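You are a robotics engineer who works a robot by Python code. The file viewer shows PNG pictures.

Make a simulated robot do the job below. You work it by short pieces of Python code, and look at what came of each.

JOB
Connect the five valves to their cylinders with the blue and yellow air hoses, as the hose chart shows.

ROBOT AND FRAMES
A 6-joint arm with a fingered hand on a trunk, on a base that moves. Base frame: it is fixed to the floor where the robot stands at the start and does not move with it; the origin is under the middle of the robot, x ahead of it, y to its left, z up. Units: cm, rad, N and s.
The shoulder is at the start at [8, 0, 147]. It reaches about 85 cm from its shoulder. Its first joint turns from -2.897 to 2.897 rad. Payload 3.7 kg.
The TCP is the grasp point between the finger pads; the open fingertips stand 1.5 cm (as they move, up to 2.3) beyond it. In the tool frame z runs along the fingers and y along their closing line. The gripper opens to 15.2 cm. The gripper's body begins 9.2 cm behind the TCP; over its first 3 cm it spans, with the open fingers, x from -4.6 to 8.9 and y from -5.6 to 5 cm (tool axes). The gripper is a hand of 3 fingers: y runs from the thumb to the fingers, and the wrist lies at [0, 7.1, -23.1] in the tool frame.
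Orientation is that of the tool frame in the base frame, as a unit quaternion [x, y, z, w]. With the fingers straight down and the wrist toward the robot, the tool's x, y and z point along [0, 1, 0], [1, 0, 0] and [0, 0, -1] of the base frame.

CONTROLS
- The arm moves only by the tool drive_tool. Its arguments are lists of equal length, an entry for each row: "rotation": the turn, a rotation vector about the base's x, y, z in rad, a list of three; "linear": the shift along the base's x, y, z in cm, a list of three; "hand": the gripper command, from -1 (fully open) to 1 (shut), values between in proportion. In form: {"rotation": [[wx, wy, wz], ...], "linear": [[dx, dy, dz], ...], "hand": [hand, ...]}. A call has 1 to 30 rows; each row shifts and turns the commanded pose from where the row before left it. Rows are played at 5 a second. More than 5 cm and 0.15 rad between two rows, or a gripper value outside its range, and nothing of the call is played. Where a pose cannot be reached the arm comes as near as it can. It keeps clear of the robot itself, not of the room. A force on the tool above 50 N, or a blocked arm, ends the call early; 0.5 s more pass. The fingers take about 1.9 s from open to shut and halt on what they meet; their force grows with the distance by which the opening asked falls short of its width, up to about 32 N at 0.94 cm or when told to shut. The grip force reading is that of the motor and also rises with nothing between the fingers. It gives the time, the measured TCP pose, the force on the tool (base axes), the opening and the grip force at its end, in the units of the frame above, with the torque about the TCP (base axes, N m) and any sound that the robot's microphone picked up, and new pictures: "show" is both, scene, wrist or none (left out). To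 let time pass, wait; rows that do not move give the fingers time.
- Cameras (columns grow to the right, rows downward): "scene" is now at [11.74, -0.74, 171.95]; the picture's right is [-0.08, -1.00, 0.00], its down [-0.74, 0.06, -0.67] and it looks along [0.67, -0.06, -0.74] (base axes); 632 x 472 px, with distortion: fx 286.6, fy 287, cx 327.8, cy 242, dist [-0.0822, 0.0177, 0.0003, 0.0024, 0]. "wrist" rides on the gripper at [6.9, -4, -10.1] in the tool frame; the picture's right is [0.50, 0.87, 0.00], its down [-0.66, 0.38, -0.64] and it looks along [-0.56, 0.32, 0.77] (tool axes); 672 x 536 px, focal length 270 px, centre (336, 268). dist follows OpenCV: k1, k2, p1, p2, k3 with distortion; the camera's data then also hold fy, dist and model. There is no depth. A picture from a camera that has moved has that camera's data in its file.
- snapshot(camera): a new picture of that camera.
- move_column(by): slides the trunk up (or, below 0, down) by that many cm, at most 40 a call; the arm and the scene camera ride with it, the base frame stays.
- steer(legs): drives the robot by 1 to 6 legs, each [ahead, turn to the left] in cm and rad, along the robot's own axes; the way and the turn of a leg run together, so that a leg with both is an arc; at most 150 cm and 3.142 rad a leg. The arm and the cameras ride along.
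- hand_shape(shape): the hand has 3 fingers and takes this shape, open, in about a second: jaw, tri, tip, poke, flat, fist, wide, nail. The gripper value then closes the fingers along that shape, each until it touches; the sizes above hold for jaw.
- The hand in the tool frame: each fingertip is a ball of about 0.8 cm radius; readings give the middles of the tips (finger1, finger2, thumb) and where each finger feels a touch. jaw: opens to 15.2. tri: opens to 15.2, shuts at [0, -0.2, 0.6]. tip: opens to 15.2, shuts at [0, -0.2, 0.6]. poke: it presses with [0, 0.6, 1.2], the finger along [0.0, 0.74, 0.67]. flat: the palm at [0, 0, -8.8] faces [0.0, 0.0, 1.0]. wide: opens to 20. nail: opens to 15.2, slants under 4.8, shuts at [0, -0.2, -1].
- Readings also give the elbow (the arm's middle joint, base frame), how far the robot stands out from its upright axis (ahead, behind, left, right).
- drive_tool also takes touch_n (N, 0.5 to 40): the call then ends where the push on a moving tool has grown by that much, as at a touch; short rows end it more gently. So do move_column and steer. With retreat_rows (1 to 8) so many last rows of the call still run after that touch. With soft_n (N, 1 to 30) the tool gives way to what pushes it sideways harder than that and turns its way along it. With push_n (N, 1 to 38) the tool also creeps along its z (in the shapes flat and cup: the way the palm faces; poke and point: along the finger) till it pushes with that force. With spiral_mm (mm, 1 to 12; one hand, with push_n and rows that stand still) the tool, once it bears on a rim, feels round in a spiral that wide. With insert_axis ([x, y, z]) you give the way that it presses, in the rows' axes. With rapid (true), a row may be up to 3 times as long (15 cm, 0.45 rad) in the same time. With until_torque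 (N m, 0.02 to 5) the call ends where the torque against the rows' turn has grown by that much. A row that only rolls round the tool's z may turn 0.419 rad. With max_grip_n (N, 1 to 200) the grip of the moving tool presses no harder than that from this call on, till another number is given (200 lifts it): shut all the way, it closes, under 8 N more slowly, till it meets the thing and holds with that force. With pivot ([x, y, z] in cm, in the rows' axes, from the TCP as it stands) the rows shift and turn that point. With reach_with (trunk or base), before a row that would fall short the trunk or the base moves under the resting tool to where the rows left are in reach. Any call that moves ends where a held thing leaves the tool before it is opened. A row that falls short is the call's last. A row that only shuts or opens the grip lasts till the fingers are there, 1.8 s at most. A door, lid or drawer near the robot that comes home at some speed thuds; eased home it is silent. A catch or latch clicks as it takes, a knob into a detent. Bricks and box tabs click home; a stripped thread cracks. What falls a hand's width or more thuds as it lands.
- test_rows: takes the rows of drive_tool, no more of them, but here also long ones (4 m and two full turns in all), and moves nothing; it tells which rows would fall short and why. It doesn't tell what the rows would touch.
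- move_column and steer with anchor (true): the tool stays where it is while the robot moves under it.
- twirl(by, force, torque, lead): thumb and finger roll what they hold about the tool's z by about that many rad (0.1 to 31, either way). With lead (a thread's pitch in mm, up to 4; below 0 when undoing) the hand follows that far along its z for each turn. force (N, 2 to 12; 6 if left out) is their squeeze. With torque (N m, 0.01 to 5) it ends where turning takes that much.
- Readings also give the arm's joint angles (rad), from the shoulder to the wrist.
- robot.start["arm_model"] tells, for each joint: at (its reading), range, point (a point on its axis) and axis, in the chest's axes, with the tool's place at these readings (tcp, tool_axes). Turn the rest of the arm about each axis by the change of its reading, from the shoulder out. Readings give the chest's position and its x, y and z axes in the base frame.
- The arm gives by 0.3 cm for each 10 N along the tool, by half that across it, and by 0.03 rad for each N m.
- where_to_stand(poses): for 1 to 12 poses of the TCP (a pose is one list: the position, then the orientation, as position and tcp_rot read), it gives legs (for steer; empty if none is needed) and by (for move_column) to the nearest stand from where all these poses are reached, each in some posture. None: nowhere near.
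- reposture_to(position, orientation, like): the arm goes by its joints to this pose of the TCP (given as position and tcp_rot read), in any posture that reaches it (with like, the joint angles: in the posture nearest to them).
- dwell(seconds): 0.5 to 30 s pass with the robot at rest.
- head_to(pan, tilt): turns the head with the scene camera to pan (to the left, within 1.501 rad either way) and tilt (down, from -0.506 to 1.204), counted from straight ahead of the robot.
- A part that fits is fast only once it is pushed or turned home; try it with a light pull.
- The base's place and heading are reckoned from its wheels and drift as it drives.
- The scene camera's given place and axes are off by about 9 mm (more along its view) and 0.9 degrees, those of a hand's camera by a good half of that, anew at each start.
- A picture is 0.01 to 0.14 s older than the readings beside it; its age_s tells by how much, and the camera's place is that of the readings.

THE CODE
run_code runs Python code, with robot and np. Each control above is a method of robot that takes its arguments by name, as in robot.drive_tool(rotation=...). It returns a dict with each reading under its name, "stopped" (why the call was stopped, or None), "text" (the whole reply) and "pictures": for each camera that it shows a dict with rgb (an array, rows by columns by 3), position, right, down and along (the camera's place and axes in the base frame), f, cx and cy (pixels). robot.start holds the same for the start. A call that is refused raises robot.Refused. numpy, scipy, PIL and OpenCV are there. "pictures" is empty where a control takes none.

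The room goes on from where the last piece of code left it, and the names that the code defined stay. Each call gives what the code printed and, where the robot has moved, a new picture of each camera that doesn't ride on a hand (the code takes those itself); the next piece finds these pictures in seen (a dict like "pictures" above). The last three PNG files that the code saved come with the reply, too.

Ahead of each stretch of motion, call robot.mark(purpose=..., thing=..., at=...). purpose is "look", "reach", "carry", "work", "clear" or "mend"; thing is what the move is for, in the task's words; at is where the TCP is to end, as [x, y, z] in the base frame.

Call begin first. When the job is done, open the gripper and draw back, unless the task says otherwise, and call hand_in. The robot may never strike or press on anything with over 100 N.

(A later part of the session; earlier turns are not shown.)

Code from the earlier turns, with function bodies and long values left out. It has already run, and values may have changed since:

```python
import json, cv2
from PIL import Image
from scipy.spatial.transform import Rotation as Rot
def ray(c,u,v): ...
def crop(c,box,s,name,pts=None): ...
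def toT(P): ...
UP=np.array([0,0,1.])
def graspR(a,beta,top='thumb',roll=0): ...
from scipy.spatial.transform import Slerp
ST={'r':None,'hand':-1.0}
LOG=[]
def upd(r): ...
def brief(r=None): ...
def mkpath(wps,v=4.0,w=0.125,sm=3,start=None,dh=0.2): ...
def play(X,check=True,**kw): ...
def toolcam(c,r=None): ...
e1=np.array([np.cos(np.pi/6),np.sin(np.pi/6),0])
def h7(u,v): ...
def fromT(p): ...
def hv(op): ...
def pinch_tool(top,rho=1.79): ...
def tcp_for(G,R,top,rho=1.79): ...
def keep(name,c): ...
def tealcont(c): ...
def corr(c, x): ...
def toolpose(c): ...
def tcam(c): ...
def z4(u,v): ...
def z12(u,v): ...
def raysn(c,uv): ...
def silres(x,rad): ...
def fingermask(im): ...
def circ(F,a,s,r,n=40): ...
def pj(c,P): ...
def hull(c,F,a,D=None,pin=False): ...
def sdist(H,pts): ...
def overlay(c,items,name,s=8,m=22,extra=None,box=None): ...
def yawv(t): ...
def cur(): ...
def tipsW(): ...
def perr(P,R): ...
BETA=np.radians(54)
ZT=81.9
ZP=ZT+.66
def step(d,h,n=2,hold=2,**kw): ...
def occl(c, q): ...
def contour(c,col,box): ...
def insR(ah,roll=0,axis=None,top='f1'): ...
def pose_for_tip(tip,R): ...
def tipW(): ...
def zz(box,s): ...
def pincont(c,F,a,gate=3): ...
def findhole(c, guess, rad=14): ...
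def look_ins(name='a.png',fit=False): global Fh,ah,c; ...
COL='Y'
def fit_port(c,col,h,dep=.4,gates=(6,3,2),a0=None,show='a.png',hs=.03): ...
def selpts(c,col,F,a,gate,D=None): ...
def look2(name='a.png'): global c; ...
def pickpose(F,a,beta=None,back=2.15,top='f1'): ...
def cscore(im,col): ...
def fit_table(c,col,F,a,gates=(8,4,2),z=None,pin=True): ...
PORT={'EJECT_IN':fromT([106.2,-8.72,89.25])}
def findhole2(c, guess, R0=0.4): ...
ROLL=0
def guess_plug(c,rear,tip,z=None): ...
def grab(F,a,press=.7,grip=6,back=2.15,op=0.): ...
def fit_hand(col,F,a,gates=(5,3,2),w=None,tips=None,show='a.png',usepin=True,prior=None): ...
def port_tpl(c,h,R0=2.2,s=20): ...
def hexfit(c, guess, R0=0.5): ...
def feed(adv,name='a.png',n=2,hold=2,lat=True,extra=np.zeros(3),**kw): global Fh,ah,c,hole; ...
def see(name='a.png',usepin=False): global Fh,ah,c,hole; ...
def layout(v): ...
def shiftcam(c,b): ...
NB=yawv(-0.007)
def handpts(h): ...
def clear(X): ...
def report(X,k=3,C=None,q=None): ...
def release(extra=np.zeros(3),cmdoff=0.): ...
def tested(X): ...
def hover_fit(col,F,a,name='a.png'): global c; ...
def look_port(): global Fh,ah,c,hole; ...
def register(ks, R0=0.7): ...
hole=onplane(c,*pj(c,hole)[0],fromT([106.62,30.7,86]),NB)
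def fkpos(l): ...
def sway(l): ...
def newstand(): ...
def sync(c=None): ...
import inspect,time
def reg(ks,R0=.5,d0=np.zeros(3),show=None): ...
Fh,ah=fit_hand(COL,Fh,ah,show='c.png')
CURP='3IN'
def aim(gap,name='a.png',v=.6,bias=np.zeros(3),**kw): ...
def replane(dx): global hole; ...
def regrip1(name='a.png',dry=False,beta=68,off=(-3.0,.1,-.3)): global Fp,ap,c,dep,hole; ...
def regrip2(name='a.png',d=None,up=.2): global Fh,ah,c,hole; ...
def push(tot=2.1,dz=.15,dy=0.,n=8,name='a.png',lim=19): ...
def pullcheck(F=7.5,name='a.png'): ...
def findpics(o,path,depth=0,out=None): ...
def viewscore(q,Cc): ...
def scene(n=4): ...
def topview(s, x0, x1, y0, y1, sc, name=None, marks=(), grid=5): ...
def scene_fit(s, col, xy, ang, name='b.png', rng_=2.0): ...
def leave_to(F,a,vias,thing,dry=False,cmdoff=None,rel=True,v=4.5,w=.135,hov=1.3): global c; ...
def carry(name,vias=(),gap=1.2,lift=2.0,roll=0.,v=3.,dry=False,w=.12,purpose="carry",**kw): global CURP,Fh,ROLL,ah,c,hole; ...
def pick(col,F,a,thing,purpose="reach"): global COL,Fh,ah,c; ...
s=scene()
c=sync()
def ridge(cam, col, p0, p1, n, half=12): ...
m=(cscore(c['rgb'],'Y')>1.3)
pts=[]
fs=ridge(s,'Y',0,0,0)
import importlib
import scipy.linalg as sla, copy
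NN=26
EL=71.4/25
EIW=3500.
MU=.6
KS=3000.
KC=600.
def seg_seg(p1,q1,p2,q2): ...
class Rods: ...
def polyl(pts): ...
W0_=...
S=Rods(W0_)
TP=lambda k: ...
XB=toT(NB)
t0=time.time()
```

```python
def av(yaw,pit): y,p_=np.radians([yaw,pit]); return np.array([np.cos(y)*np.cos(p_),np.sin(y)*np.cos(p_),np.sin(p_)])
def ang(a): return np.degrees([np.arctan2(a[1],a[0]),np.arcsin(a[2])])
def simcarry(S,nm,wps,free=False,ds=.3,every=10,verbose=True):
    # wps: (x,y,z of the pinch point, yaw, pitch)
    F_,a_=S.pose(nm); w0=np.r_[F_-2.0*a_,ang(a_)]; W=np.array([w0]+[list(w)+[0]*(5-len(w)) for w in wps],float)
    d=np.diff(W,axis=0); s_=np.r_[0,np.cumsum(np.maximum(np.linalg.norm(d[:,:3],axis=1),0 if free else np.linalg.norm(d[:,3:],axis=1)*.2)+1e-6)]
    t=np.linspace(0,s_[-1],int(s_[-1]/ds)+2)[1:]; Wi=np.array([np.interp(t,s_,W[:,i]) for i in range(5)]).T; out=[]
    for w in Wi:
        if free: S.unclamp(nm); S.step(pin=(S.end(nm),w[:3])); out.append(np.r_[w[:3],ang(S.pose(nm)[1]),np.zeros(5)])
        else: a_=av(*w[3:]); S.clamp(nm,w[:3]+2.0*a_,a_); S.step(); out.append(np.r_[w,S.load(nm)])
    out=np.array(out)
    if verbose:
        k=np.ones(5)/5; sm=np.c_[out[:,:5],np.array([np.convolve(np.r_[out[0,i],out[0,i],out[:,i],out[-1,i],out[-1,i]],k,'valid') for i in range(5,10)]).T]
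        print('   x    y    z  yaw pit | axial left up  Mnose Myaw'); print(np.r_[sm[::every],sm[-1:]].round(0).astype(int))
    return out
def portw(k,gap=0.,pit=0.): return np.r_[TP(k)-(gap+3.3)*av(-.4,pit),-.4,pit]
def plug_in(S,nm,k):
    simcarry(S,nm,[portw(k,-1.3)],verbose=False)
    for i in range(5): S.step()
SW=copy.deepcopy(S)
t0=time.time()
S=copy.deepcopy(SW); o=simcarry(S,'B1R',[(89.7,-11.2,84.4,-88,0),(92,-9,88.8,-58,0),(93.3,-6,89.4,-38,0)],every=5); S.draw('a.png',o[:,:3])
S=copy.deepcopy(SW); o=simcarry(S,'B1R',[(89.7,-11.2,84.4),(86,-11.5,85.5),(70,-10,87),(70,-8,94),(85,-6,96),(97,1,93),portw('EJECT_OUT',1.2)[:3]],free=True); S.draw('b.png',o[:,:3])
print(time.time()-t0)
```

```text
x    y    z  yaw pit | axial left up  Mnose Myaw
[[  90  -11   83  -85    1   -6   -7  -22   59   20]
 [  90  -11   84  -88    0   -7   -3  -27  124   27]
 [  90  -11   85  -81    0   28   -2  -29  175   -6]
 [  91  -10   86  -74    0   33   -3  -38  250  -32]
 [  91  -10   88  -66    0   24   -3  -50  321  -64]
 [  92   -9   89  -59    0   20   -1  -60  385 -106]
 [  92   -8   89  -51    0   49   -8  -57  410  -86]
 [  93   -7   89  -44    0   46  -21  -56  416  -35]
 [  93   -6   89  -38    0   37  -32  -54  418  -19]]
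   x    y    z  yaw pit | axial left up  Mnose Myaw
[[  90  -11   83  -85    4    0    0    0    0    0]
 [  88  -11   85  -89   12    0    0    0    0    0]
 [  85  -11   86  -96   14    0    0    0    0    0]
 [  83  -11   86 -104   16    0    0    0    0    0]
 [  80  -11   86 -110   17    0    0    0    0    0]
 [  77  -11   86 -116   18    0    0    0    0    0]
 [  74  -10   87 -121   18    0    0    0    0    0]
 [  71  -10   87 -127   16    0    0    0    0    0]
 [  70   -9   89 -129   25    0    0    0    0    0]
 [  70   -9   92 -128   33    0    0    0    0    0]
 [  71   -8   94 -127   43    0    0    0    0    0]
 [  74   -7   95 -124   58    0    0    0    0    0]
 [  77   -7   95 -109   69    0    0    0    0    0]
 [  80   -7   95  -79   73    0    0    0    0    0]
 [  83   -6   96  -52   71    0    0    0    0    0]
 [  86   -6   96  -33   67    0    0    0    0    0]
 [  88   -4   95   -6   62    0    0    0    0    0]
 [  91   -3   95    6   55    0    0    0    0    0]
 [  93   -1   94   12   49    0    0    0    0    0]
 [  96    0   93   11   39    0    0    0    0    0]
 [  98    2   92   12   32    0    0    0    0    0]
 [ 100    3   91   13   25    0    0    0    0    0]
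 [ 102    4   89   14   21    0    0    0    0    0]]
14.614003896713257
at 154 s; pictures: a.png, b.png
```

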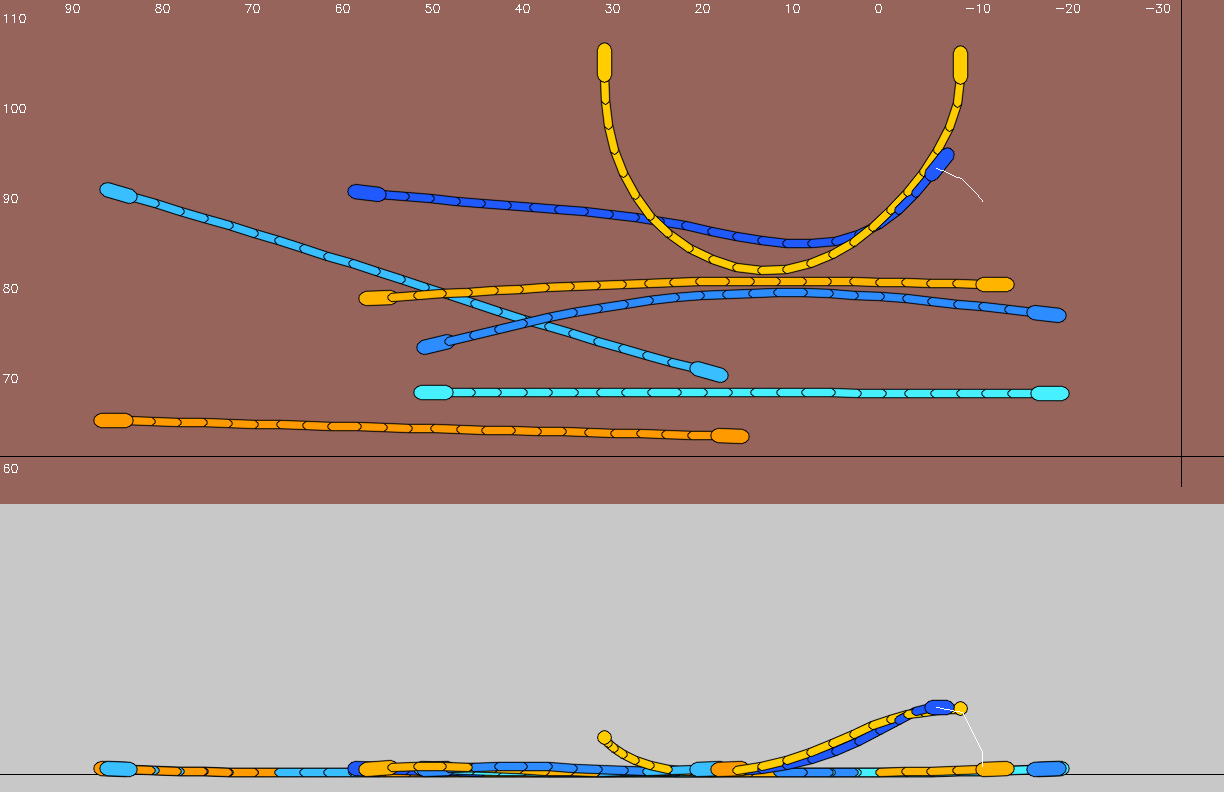

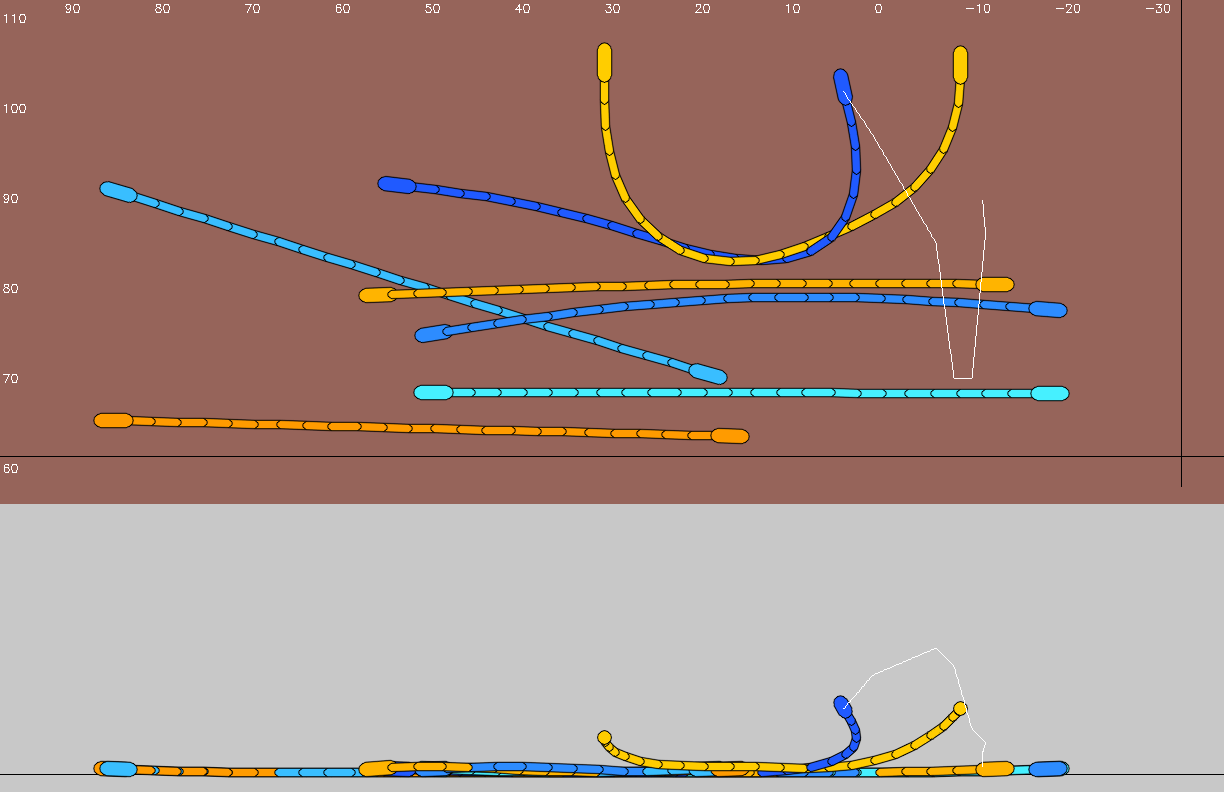

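```python
hold=[14,15,27,28,33,34,35,50,51]+[i for i,r in enumerate(LOG) if r['time'] in (124.2,125.0)]
free_=[i for i,r in enumerate(LOG) if r.get('touch') is None and 'torque' in r]
for nm,ids in (('hold',hold),('free',free_)):
    T_=np.array([np.r_[toT(np.array(LOG[i]['force'])),100*toT(np.array(LOG[i]['torque']))] for i in ids]); print(nm,len(ids),T_.mean(0).round(2),(T_.std(0)/np.sqrt(len(ids))).round(2))
def hand_at(w,beta=None,op=1.4):
    a_=fromT(av(*w[3:5])); R=graspR(a_,BETA if beta is None else beta,'f1',np.radians(w[5]) if len(w)>5 else 0); return fromT(w[:3])-R@pinch_tool('f1',1.6),R
HPD=None
def dense_hand(op):
    hp=handpts(hv(op)); o=[]
    for i in range(3):
        f=hp[5*i:5*i+5]; o+=[f[j]+(f[j+1]-f[j])*t for j in range(4) for t in (0,.5)]+[f[4]]
    return np.r_[o,hp[15:]]
def hand_gap(S,nm,P,R,op=1.4):
    hp=dense_hand(op); W=toT(P+hp[:,:3]@R.T); h=S.names.index(nm[:2]); i0=S.end(nm)[0]
    k=(S.e//NN!=h)|(np.abs(S.e-i0)>5); e=S.e[k]; Q=np.vstack([S.x[e]*(1-t)+S.x[e+1]*t for t in (0,.33,.67)]); rr_=np.tile(S.rad[k],3)
    return (np.linalg.norm(W[:,None]-Q[None],axis=2)-hp[:,3:4]-rr_[None]).min()
def simcarry(S,nm,wps,ds=.3,every=10,verbose=True):
    F_,a_=S.pose(nm); w0=np.r_[F_-2.0*a_,ang(a_)]; W=np.array([w0]+[list(w)+[0]*(5-len(w)) for w in wps],float)
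    W[0,3]+=360*np.round((W[1,3]-W[0,3])/360)
    d=np.diff(W,axis=0); s_=np.r_[0,np.cumsum(np.maximum(np.linalg.norm(d[:,:3],axis=1),np.linalg.norm(d[:,3:],axis=1)*.2)+1e-6)]
    t=np.linspace(0,s_[-1],int(s_[-1]/ds)+2)[1:]; Wi=np.array([np.interp(t,s_,W[:,i]) for i in range(5)]).T; out=[]
    for w in Wi:
        a_=av(*w[3:]); S.clamp(nm,w[:3]+2.0*a_,a_); S.step(); out.append(np.r_[w,S.load(nm),10*hand_gap(S,nm,*hand_at(w))])
    out=np.array(out)
    if verbose:
        k=np.ones(5)/5; sm=out.copy()
        for i in range(5,10): sm[:,i]=np.convolve(np.r_[out[0,i],out[0,i],out[:,i],out[-1,i],out[-1,i]],k,'valid')
        print('   x    y    z  yaw pit | axial left up  Mnose Myaw gap_mm'); print(np.r_[sm[::every],sm[-1:]].round(0).astype(int))
    return out
S=copy.deepcopy(SW); o=simcarry(S,'B1R',[(89.3,-11.5,84.2,-88,5),(79,-11,85.5,-95,10),(79,-8,88,-65,15),(86,-4,92,-30,20),(96,2,92,-5,12),portw('EJECT_OUT',2.5),portw('EJECT_OUT',0)]); S.draw('a.png',o[:,:3])
S=copy.deepcopy(SW); o=simcarry(S,'B1R',[(89.3,-12,84.2,-88,5),(81,-15,85.5,-95,10),(83,-13,89,-70,20),(92,-6,93,-40,20),(98,2,92,-10,10),portw('EJECT_OUT',2.5),portw('EJECT_OUT',0)]); S.draw('b.png',o[:,:3])
```

```text
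hold 11 [ 0.07 -0.1  -0.33  0.83  1.22 -0.64] [0.17 0.09 0.1  0.61 0.5  0.45]
free 27 [ 0.04  0.09  0.24  0.18 -0.3   0.56] [0.1  0.09 0.17 0.43 0.39 0.35]
   x    y    z  yaw pit | axial left up  Mnose Myaw gap_mm
[[  90  -11   83  -85    2  -26    3  -20   37    5    3]
 [  88  -11   84  -89    6   -5    1  -23   70  -14  -10]
 [  85  -11   85  -91    7  -13    6  -24   71  -67    2]
 [  82  -11   85  -93    9  -28   12  -26   77 -123   12]
 [  79  -11   86  -95   10  -18   14  -26   84 -161   16]
 [  79   -9   87  -80   13   42   -6  -28  146 -187   32]
 [  79   -8   88  -65   15   39  -10  -27  184 -262   45]
 [  81   -7   89  -54   17   43  -27  -24  223 -166   50]
 [  84   -5   91  -42   18   34  -28  -24  251 -138   53]
 [  86   -4   92  -30   20   22  -24  -25  274 -137   53]
 [  88   -3   92  -24   18   28  -37  -18  250  -17   50]
 [  91   -1   92  -17   16   25  -39  -17  236   38   46]
 [  94    1   92  -11   14    6  -31  -24  244   25   47]
 [  96    2   92   -5   12   -9  -21  -30  247  -19   54]
 [  98    3   90   -2    5   -7  -20  -30  239   -8   58]
 [ 101    4   89    0    0    6  -19  -26  217  -14   67]
 [ 103    4   89    0    0    4  -11  -26  201  -75   65]]
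   x    y    z  yaw pit | axial left up  Mnose Myaw gap_mm
[[  90  -11   83  -85    2  -40    1  -19   34    3    3]
 [  88  -12   84  -89    6  -37    1  -23   62  -11   -8]
 [  85  -13   85  -91    7  -37    4  -23   57  -42   11]
 [  82  -14   85  -94    9  -39    7  -23   57  -66   13]
 [  82  -14   86  -88   13   20    0  -26   94  -85   25]
 [  83  -13   88  -74   18   25   -5  -29  129 -127   42]
 [  85  -12   90  -65   20   44  -21  -28  174  -37   38]
 [  87  -10   91  -57   20   48  -28  -27  201   33   36]
 [  89   -8   92  -50   20   43  -30  -26  220   77   42]
 [  91   -7   93  -43   20   24  -28  -30  240   86   42]
 [  93   -4   93  -34   18   30  -35  -25  238  151   43]
 [  95   -2   93  -25   15   31  -40  -21  223  203   43]
 [  97    0   92  -16   12   20  -40  -22  215  205   49]
 [  98    2   91   -8    8   11  -37  -22  205  181   53]
 [ 100    4   90   -1    1    3  -34  -24  205  146   57]
 [ 103    4   89    0    0  -11  -17  -33  234   30   66]
 [ 103    4   89    0    0  -11  -17  -33  234   30   66]]
at 154 s; pictures: a.png, b.png
```

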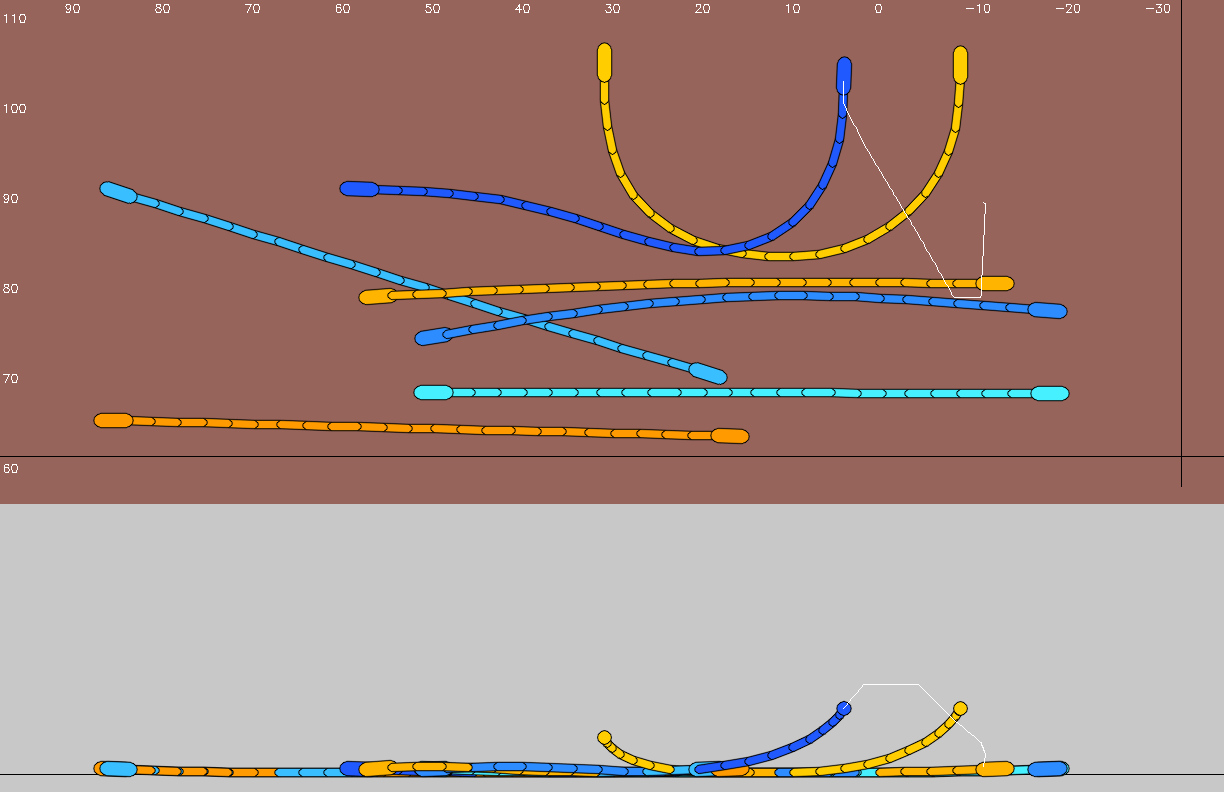

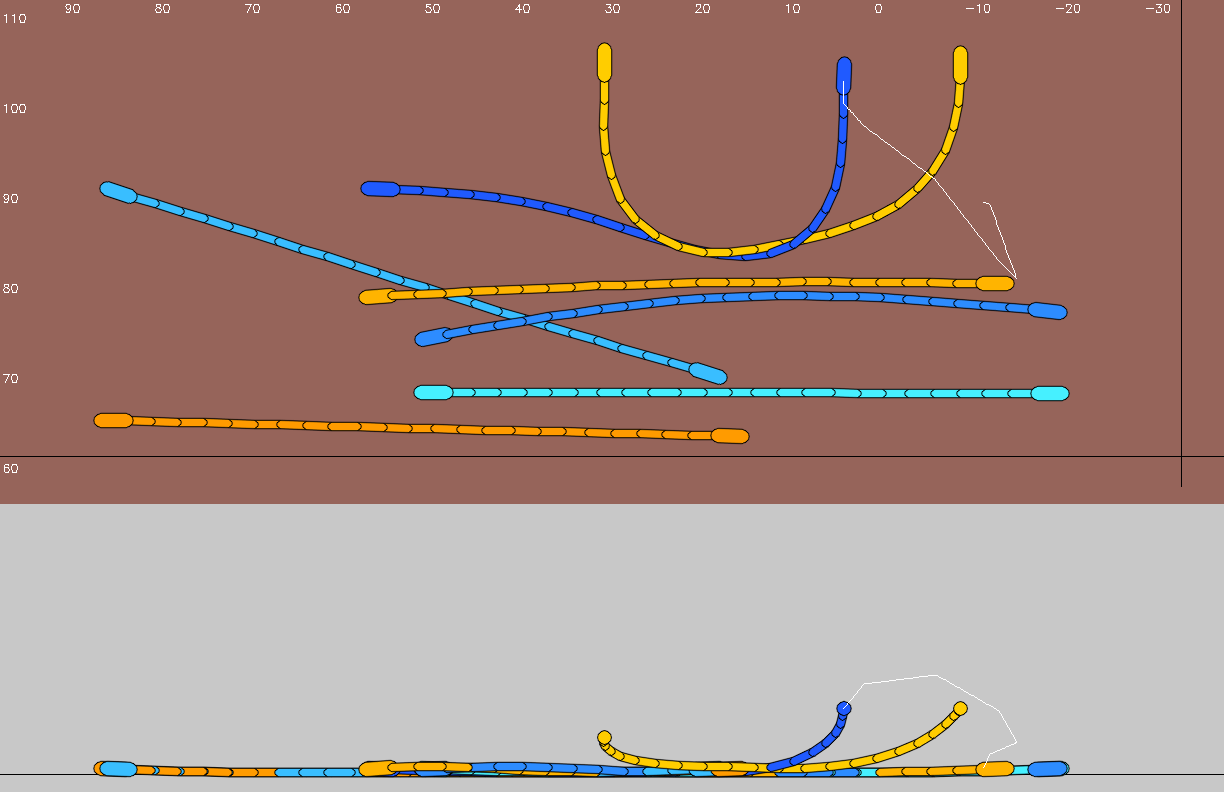

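```python
WP=[(89.3,-11.5,84.2,-88,4),(78,-12,85.5,-102,10),(79,-10.5,88,-80,20),(86,-5,91,-40,24),(96,2,91,-8,14),portw('EJECT_OUT',3,3),portw('EJECT_OUT',0)]
ims=[]
for MU in (.3,.8):
    S=copy.deepcopy(SW); o=simcarry(S,'B1R',WP); ims.append(S.draw(None,o[:,:3])[:500])
MU=.5
Image.fromarray(np.vstack(ims)).save('a.png')
F,a=scene_fit(s,'B',(89.8,-13.2),-85,rng_=1)
```

```text
x    y    z  yaw pit | axial left up  Mnose Myaw gap_mm
[[  90  -11   83  -85    2  -21    2  -20   42    5    3]
 [  88  -12   84  -90    5  -10    1  -24   79   -5  -12]
 [  85  -12   85  -94    6  -16    3  -24   76  -31    4]
 [  82  -12   85  -97    8  -19    5  -25   80  -54   11]
 [  79  -12   85 -101   10  -22    7  -25   76  -72   14]
 [  78  -11   87  -92   14   17    3  -27   92 -126   27]
 [  79  -10   88  -79   20   16    1  -28  107 -178   42]
 [  81   -9   89  -66   21   25  -10  -28  139 -140   41]
 [  84   -7   90  -53   23   25  -17  -27  161 -118   41]
 [  86   -5   91  -40   24   21  -20  -26  174 -106   47]
 [  88   -3   91  -32   22   20  -22  -24  173  -76   43]
 [  91   -2   91  -25   19    7  -12  -24  153 -130   45]
 [  93    0   91  -17   17    4   -8  -25  165 -151   47]
 [  96    2   91   -9   14    2   -6  -26  180 -166   51]
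 [  98    3   90   -4    8    4   -6  -27  194 -166   54]
 [ 101    4   89    0    2    2    0  -29  209 -198   63]
 [ 103    4   89    0    0   -1    7  -32  226 -238   64]]
   x    y    z  yaw pit | axial left up  Mnose Myaw gap_mm
[[  90  -11   83  -85    2  -29    3  -20   41    4    3]
 [  88  -12   84  -90    5  -28    1  -24   75   -5  -12]
 [  85  -12   85  -94    6  -38    5  -24   71  -40    4]
 [  82  -12   85  -97    8  -46    9  -25   71  -76   11]
 [  79  -12   85 -101   10  -52   13  -24   64 -100   14]
 [  78  -11   87  -92   14   28    2  -27  101 -138   27]
 [  79  -10   88  -79   20   45  -11  -29  135 -152   42]
 [  81   -9   89  -66   21   77  -42  -25  176   -3   41]
 [  84   -7   90  -53   23   70  -53  -19  188   69   42]
 [  86   -5   91  -40   24   59  -57  -14  179  105   47]
 [  88   -3   91  -32   22   61  -64   -7  155  200   41]
 [  91   -2   91  -25   19   56  -63   -6  140  236   37]
 [  93    0   91  -17   17   37  -56  -11  155  214   38]
 [  96    2   91   -9   14    4  -43  -20  178  147   41]
 [  98    3   90   -4    8  -10  -34  -24  185   99   49]
 [ 101    4   89    0    2  -19  -21  -33  229   24   64]
 [ 103    4   89    0    0  -24   -4  -40  273  -78   70]]
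scene plug [ 89.96 -13.57] -78.0 cost 0.102
at 154 s; pictures: a.png, b.png
```

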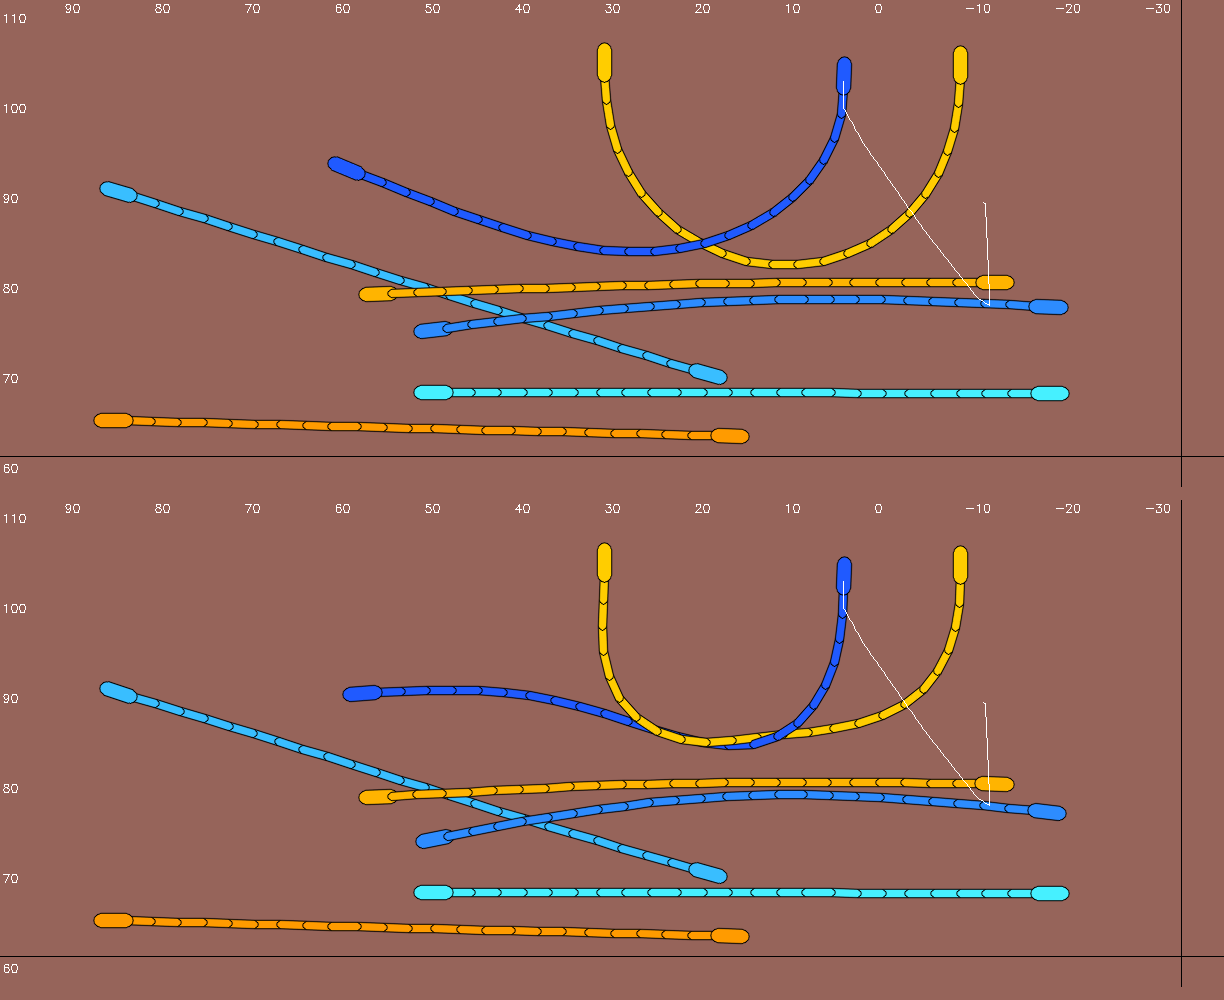

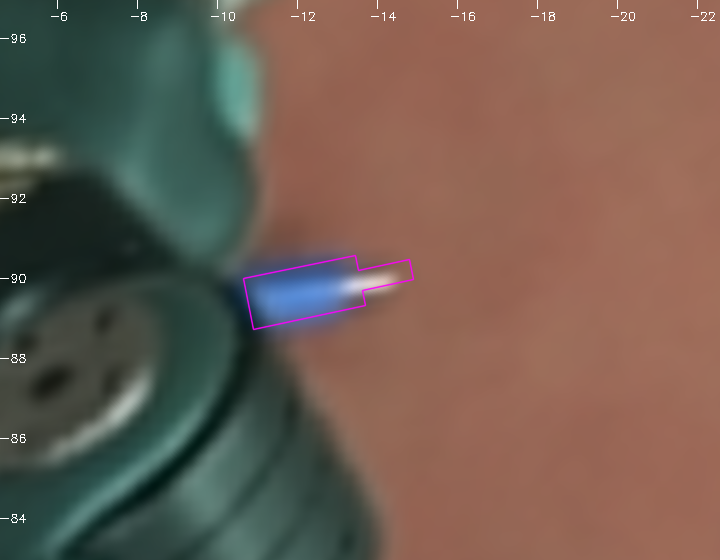

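```python
F,a=fromT([89.85,-13.2,ZP]),yawv(np.radians(-82))
Pg,Rg=pickpose(F,a); P,R=cur(); Rm=Slerp([0,1],Rot.from_matrix([R,Rg]))(.8).as_matrix()
X=mkpath([(fromT([89.9,-11,89]),Rm,hv(2.6)),(Pg+3*UP,Rg,hv(2.6),2),(Pg+1.3*UP,Rg,hv(2.6),1.2)],v=3,w=.135,sm=2)
report(X,2)
robot.mark(purpose="mend",thing="blue air hose, right plug",at=Pg.tolist())
r=play(tested(X)); brief()
F,a=hover_fit('B',F,a); Image.fromarray(c['rgb']).save('b.png')
```

```text
[[  0.75  -0.02   1.76   0.63  -1.25   0.69   0.    93.06  -6.27  90.38  11.01   6.62]
 [  0.7   -0.04   1.76   0.52  -1.12   0.9    0.    91.98  -7.89  89.9   10.28   6.06]
 [  0.64  -0.03   1.72   0.31  -0.97   1.22   0.    90.54 -10.05  89.28   9.42   5.32]
 [  0.56   0.01   1.61   0.07  -0.84   1.57   0.    89.63 -11.04  87.21   8.55   3.21]
 [  0.55   0.02   1.52   0.03  -0.76   1.63   0.    89.55 -11.06  85.38   8.41   1.38]
 [  0.55   0.02   1.52   0.03  -0.76   1.63   0.    89.55 -11.06  85.38   8.41   1.38]]
t 155.5 stop None P [84.71, -31.26, 85.19] F [1.6, 0.3, 0.2] w 2.58 ff 0.1 q [0.543, 0.023, 0.0, 1.518, 0.023, -0.763, 1.632] chest z 140.02
   fingertips [[1.77, 1.01, 0.52], [-1.86, 1.01, 0.62], [0.04, -2.07, 0.5]]
   joints allow a turn about the tool's z of [0.524, -5.236]
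plug [ 89.71 -13.13  82.56] [ 0.12 -0.99  0.  ] 0.39 104
at 156 s; pictures: scene, a.png, b.png
```

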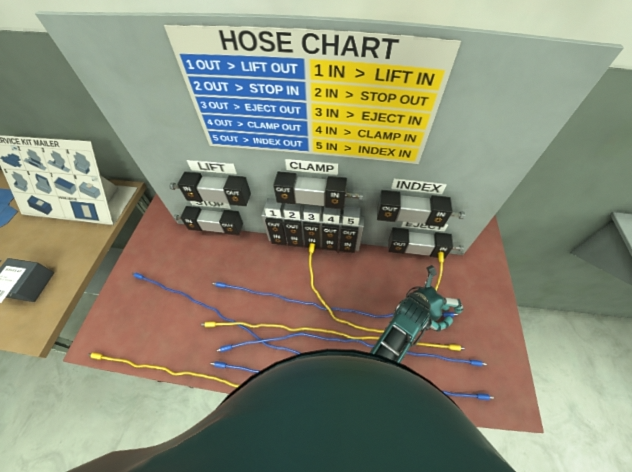

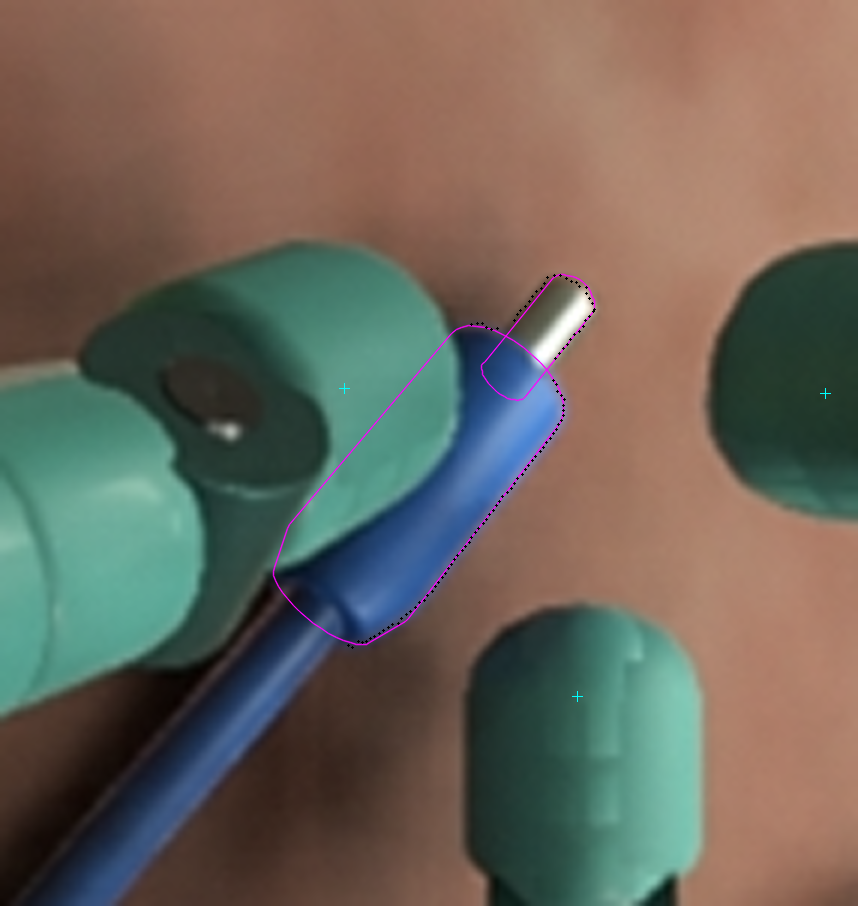

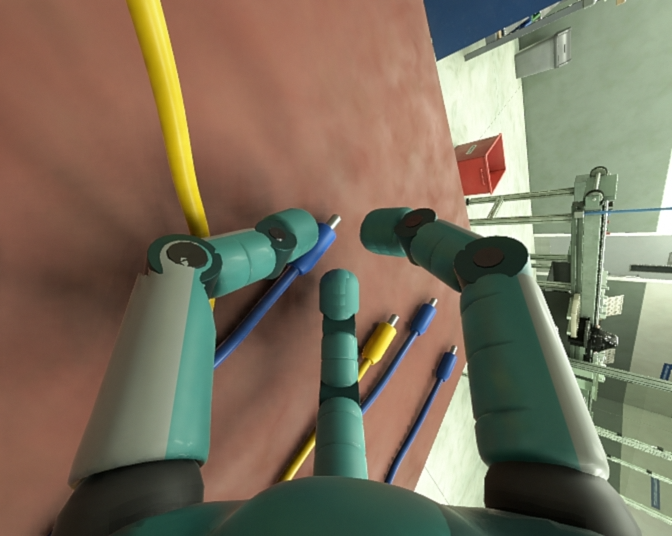

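```python
def pick(col,F,a,thing,purpose="reach",back=2.1,grip=8):
    global Fh,ah,c,COL
    COL=col; robot.mark(purpose=purpose,thing=thing,at=pickpose(F,a)[0].tolist())
    c=grab(F,a,grip=grip,op=1.35,back=back); P,R=cur()
    Fh,ah=fit_hand(col,R.T@(F-P),R.T@a,show='c.png')
    t=ST['r'].get('touch',[None]*3); assert t[1] is not None and t[2] is not None
def hpose(w):
    R=insR(ah,np.radians(w[5]) if len(w)>5 else 0.,fromT(av(*w[3:5]))); return fromT(np.array(w[:3],float))-R@(Fh-2.0*ah),R
def pname(name): return ("yellow" if COL=='Y' else "blue")+" air hose to "+(name.replace('_',' ') if '_' in name else 'valve '+name[0]+' '+name[1:])
def carry2(name,wps,lift=1.2,end=True,gap=1.2,v=3.,w=.12,dry=False,purpose="carry",pit=0.,**kw):
    global hole,c,Fh,ah,ROLL,CURP
    ROLL=0.; CURP=name; hole=PORT[name].copy(); P,R=cur(); W=[]
    if lift: W.append((P+lift*UP,R,None,.7))
    W+=[(*hpose(x),None,v) for x in wps]
    if end: W.append((*hpose(portw(name,gap,pit)),None,1.2))
    X=mkpath(W,w=w,start=(P-(.2*UP if lift else 0),R))
    if dry: report(X,2); return
    robot.mark(purpose=purpose,thing=pname(name),at=hpose(portw(name,-1.3))[0].tolist())
    r=play(tested(X),**kw); brief()
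    if r['stopped']: return False
    if end: look_port()
    else: c=sync(); Fh,ah=fit_hand(COL,Fh,ah,show='a.png',gates=(8,5,3,2))
    return True
def pinchq():
    r=ST['r']; t=np.array(r['fingertips']); tc=r.get('touch',[None]*3)
    u=e1-ah*(e1@ah); u/=np.linalg.norm(u)
    print('d23',np.linalg.norm(t[1]-t[2]).round(2),'offset(touch)',None if tc[1] is None or tc[2] is None else (((np.array(tc[1])+tc[2])/2-(t[1]+t[2])/2)@u).round(2),'offset(fit)',((Fh-(t[1]+t[2])/2)@u).round(2),'top',np.hypot(*t[0,:2]).round(2),tc[0] is not None)
pick('B',F,a,'blue air hose, right plug','mend'); pinchq()
carry2('EJECT_OUT',WP[1:-1],dry=True)
ok=carry2('EJECT_OUT',[(88,-11.3,84.3,-87,3),WP[1]],end=False,v=2.5); pinchq()
Image.fromarray(sync()['rgb']).save('b.png')
```

```text
t 157.4 stop None P [84.59, -31.1, 83.82] F [0.4, 0.1, 6.2] w 1.59 ff 7.9 q [0.538, 0.035, 0.0, 1.443, 0.002, -0.689, 1.665] chest z 140.03
   mean force [1.43, 0.3, 6.56]
   fingertips [[0.54, 0.3, 0.11], [-1.2, 0.69, 0.58], [-0.09, -1.42, 0.54]]
   touch [[0.11, 0.13, 0.79], [-1.1, 0.17, 0.62], [-0.4, -1.08, 0.78]]
   joints allow a turn about the tool's z of [0.349, -5.236]
tips [[89.61, -11.53, 84.29], [88.37, -11.29, 82.95], [90.73, -10.91, 82.91]]
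inhand F [0.2  0.24 2.31] a [0.48 0.33 0.82] beta 54.8 lat -2.5 d [1.53 1.19 1.21] back [1.61 1.93 2.12] n 42 32 rms 0.36
d23 2.38 offset(touch) -0.19 offset(fit) -0.16 top 0.62 True
[[  0.54   0.04   1.43   0.01  -0.68   1.66   0.    89.55 -11.08  83.66   8.36  -0.1 ]
 [  0.54   0.03   1.47   0.    -0.71   1.66   0.    89.55 -11.08  84.35   8.36   0.59]
 [  0.54  -0.03   1.55  -0.12  -0.71   1.78   0.    86.69 -11.25  85.42  10.74   1.67]
 [  0.54  -0.14   1.62  -0.39  -0.66   2.04   0.    80.91 -11.58  86.19  15.58   2.44]
 [  0.57  -0.24   1.67  -0.45  -0.54   2.01   0.    78.28 -11.27  87.27  18.55   3.38]
 [  0.67  -0.32   1.72  -0.02  -0.37   1.4    0.    78.91 -10.27  88.61  19.9    4.4 ]
 [  0.81  -0.36   1.75   0.72  -0.45   0.5    0.    80.55  -8.76  89.73  20.8    5.31]
 [  0.95  -0.36   1.77   1.01  -0.74   0.07   0.    82.81  -6.95  90.73  21.3    6.2 ]
 [  1.04  -0.31   1.76   1.08  -1.03  -0.12   0.    85.22  -5.06  91.65  19.02   7.07]
 [  1.01  -0.22   1.74   1.04  -1.26  -0.12   0.    88.69  -2.64  91.99  15.77   7.64]
 [  0.93  -0.1    1.68   0.99  -1.44  -0.09   0.    92.76   0.08  92.02  11.64   7.99]
 [  0.81   0.05   1.57   0.92  -1.58  -0.02   0.    96.9    2.62  91.31   7.34   7.51]
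 [  0.7    0.19   1.44   0.84  -1.65   0.08   0.   100.44   4.07  90.3    3.65   6.52]
 [  0.66   0.24   1.4    0.82  -1.66   0.13   0.   101.74   4.22  90.34   2.32   6.55]
 [  0.66   0.24   1.4    0.82  -1.66   0.13   0.   101.74   4.22  90.34   2.32   6.55]]
t 159.7 stop None P [73.1, -29.21, 86.34] F [-0.2, 0.0, -0.1] w 1.39 ff 1.9 q [0.543, -0.183, 0.0, 1.637, -0.536, -0.644, 2.187] chest z 139.98
   fingertips [[1.18, 0.56, 0.51], [-1.35, 0.82, 0.56], [-0.02, -1.44, 0.51]]
   touch [None, [-1.03, 0.23, 0.65], [-0.51, -1.01, 0.66]]
   joints allow a turn about the tool's z of [0.175, -5.585]
inhand F [0.07 0.3  2.52] a [0.46 0.36 0.81] beta 54.6 lat -4.6 d [2.07 1.37 1.35] back [1.03 2.06 2.3 ] n 68 15 rms 0.59
d23 2.62 offset(touch) -0.16 offset(fit) -0.37 top 1.31 False
at 160 s; pictures: scene, c.png, a.png, b.png
```

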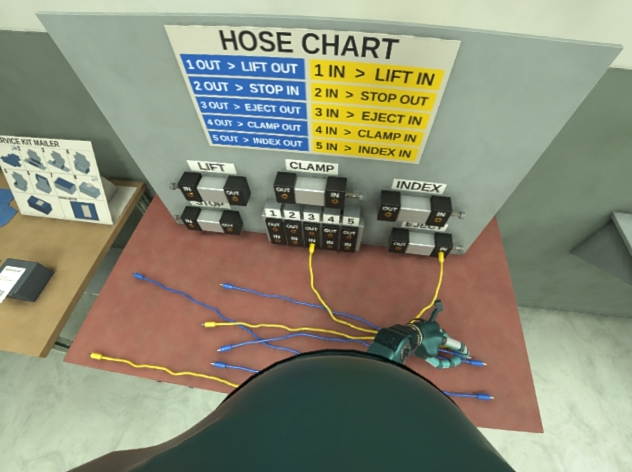

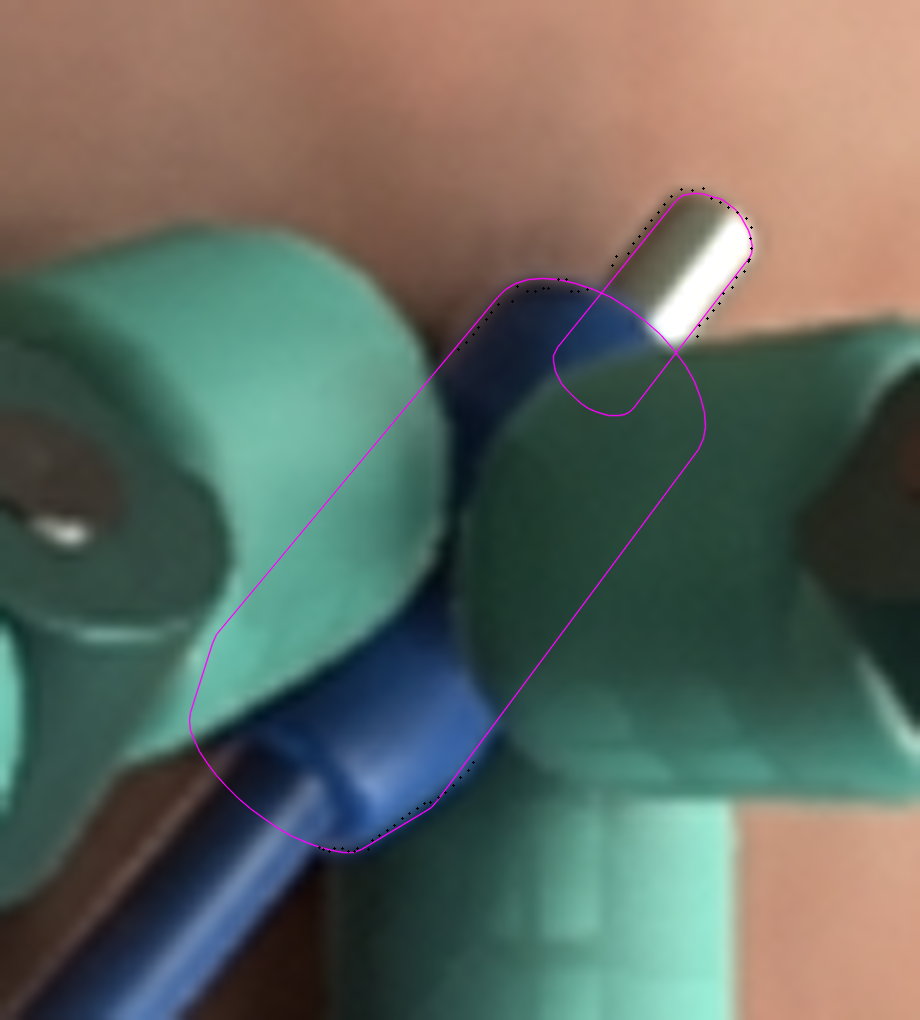

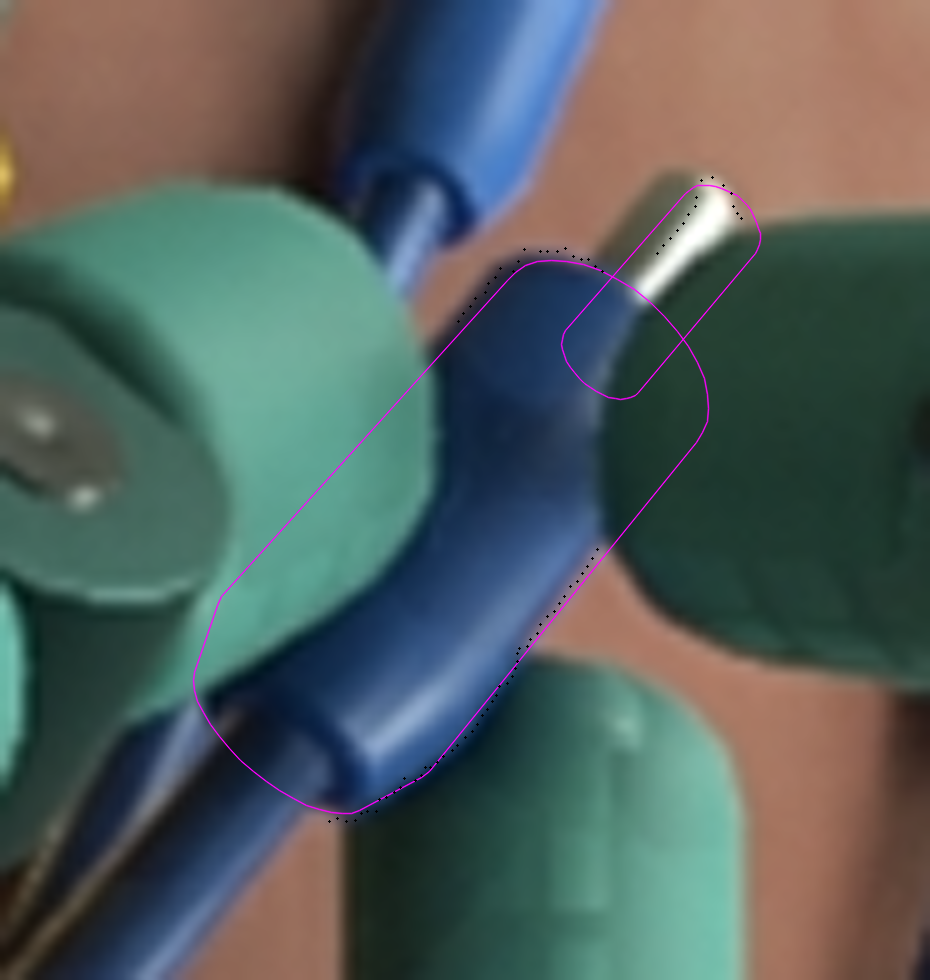

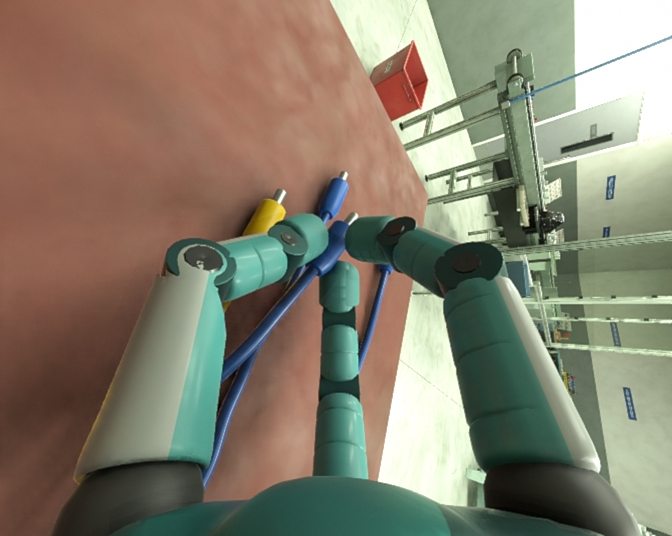

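```python
r=upd(robot.drive_tool(rotation=[[0,0,0]],linear=[[0,0,0]],hand=[hv(1.0)],max_grip_n=8)); ST['hand']=hv(1.0); brief()
c=sync(); Fh,ah=fit_hand(COL,Fh,ah,show='a.png',gates=(6,4,3,2),usepin=False); pinchq()
s=scene(); crop(s,(200,250,520,410),4,'b.png')
```

```text
t 160.3 stop None P [73.14, -29.22, 86.32] F [0.1, -0.2, 0.1] w 1.36 ff 3.4 q [0.543, -0.182, 0.0, 1.637, -0.536, -0.646, 2.189] chest z 139.98
   mean force [-0.15, 0.09, -0.42]
   fingertips [[0.94, 0.54, 0.36], [-1.31, 0.65, 0.64], [-0.02, -1.44, 0.51]]
   touch [None, [-1.05, 0.19, 0.68], [-0.27, -0.96, 0.65]]
   joints allow a turn about the tool's z of [0.175, -5.585]
inhand F [0.11 0.23 2.49] a [0.42 0.33 0.84] beta 57.8 lat -4.2 d [1.87 1.24 1.24] back [1.34 2.02 2.28] n 59 0 rms 0.2
d23 2.46 offset(touch) -0.04 offset(fit) -0.19 top 1.08 False
at 160 s; pictures: scene, a.png, b.png
```

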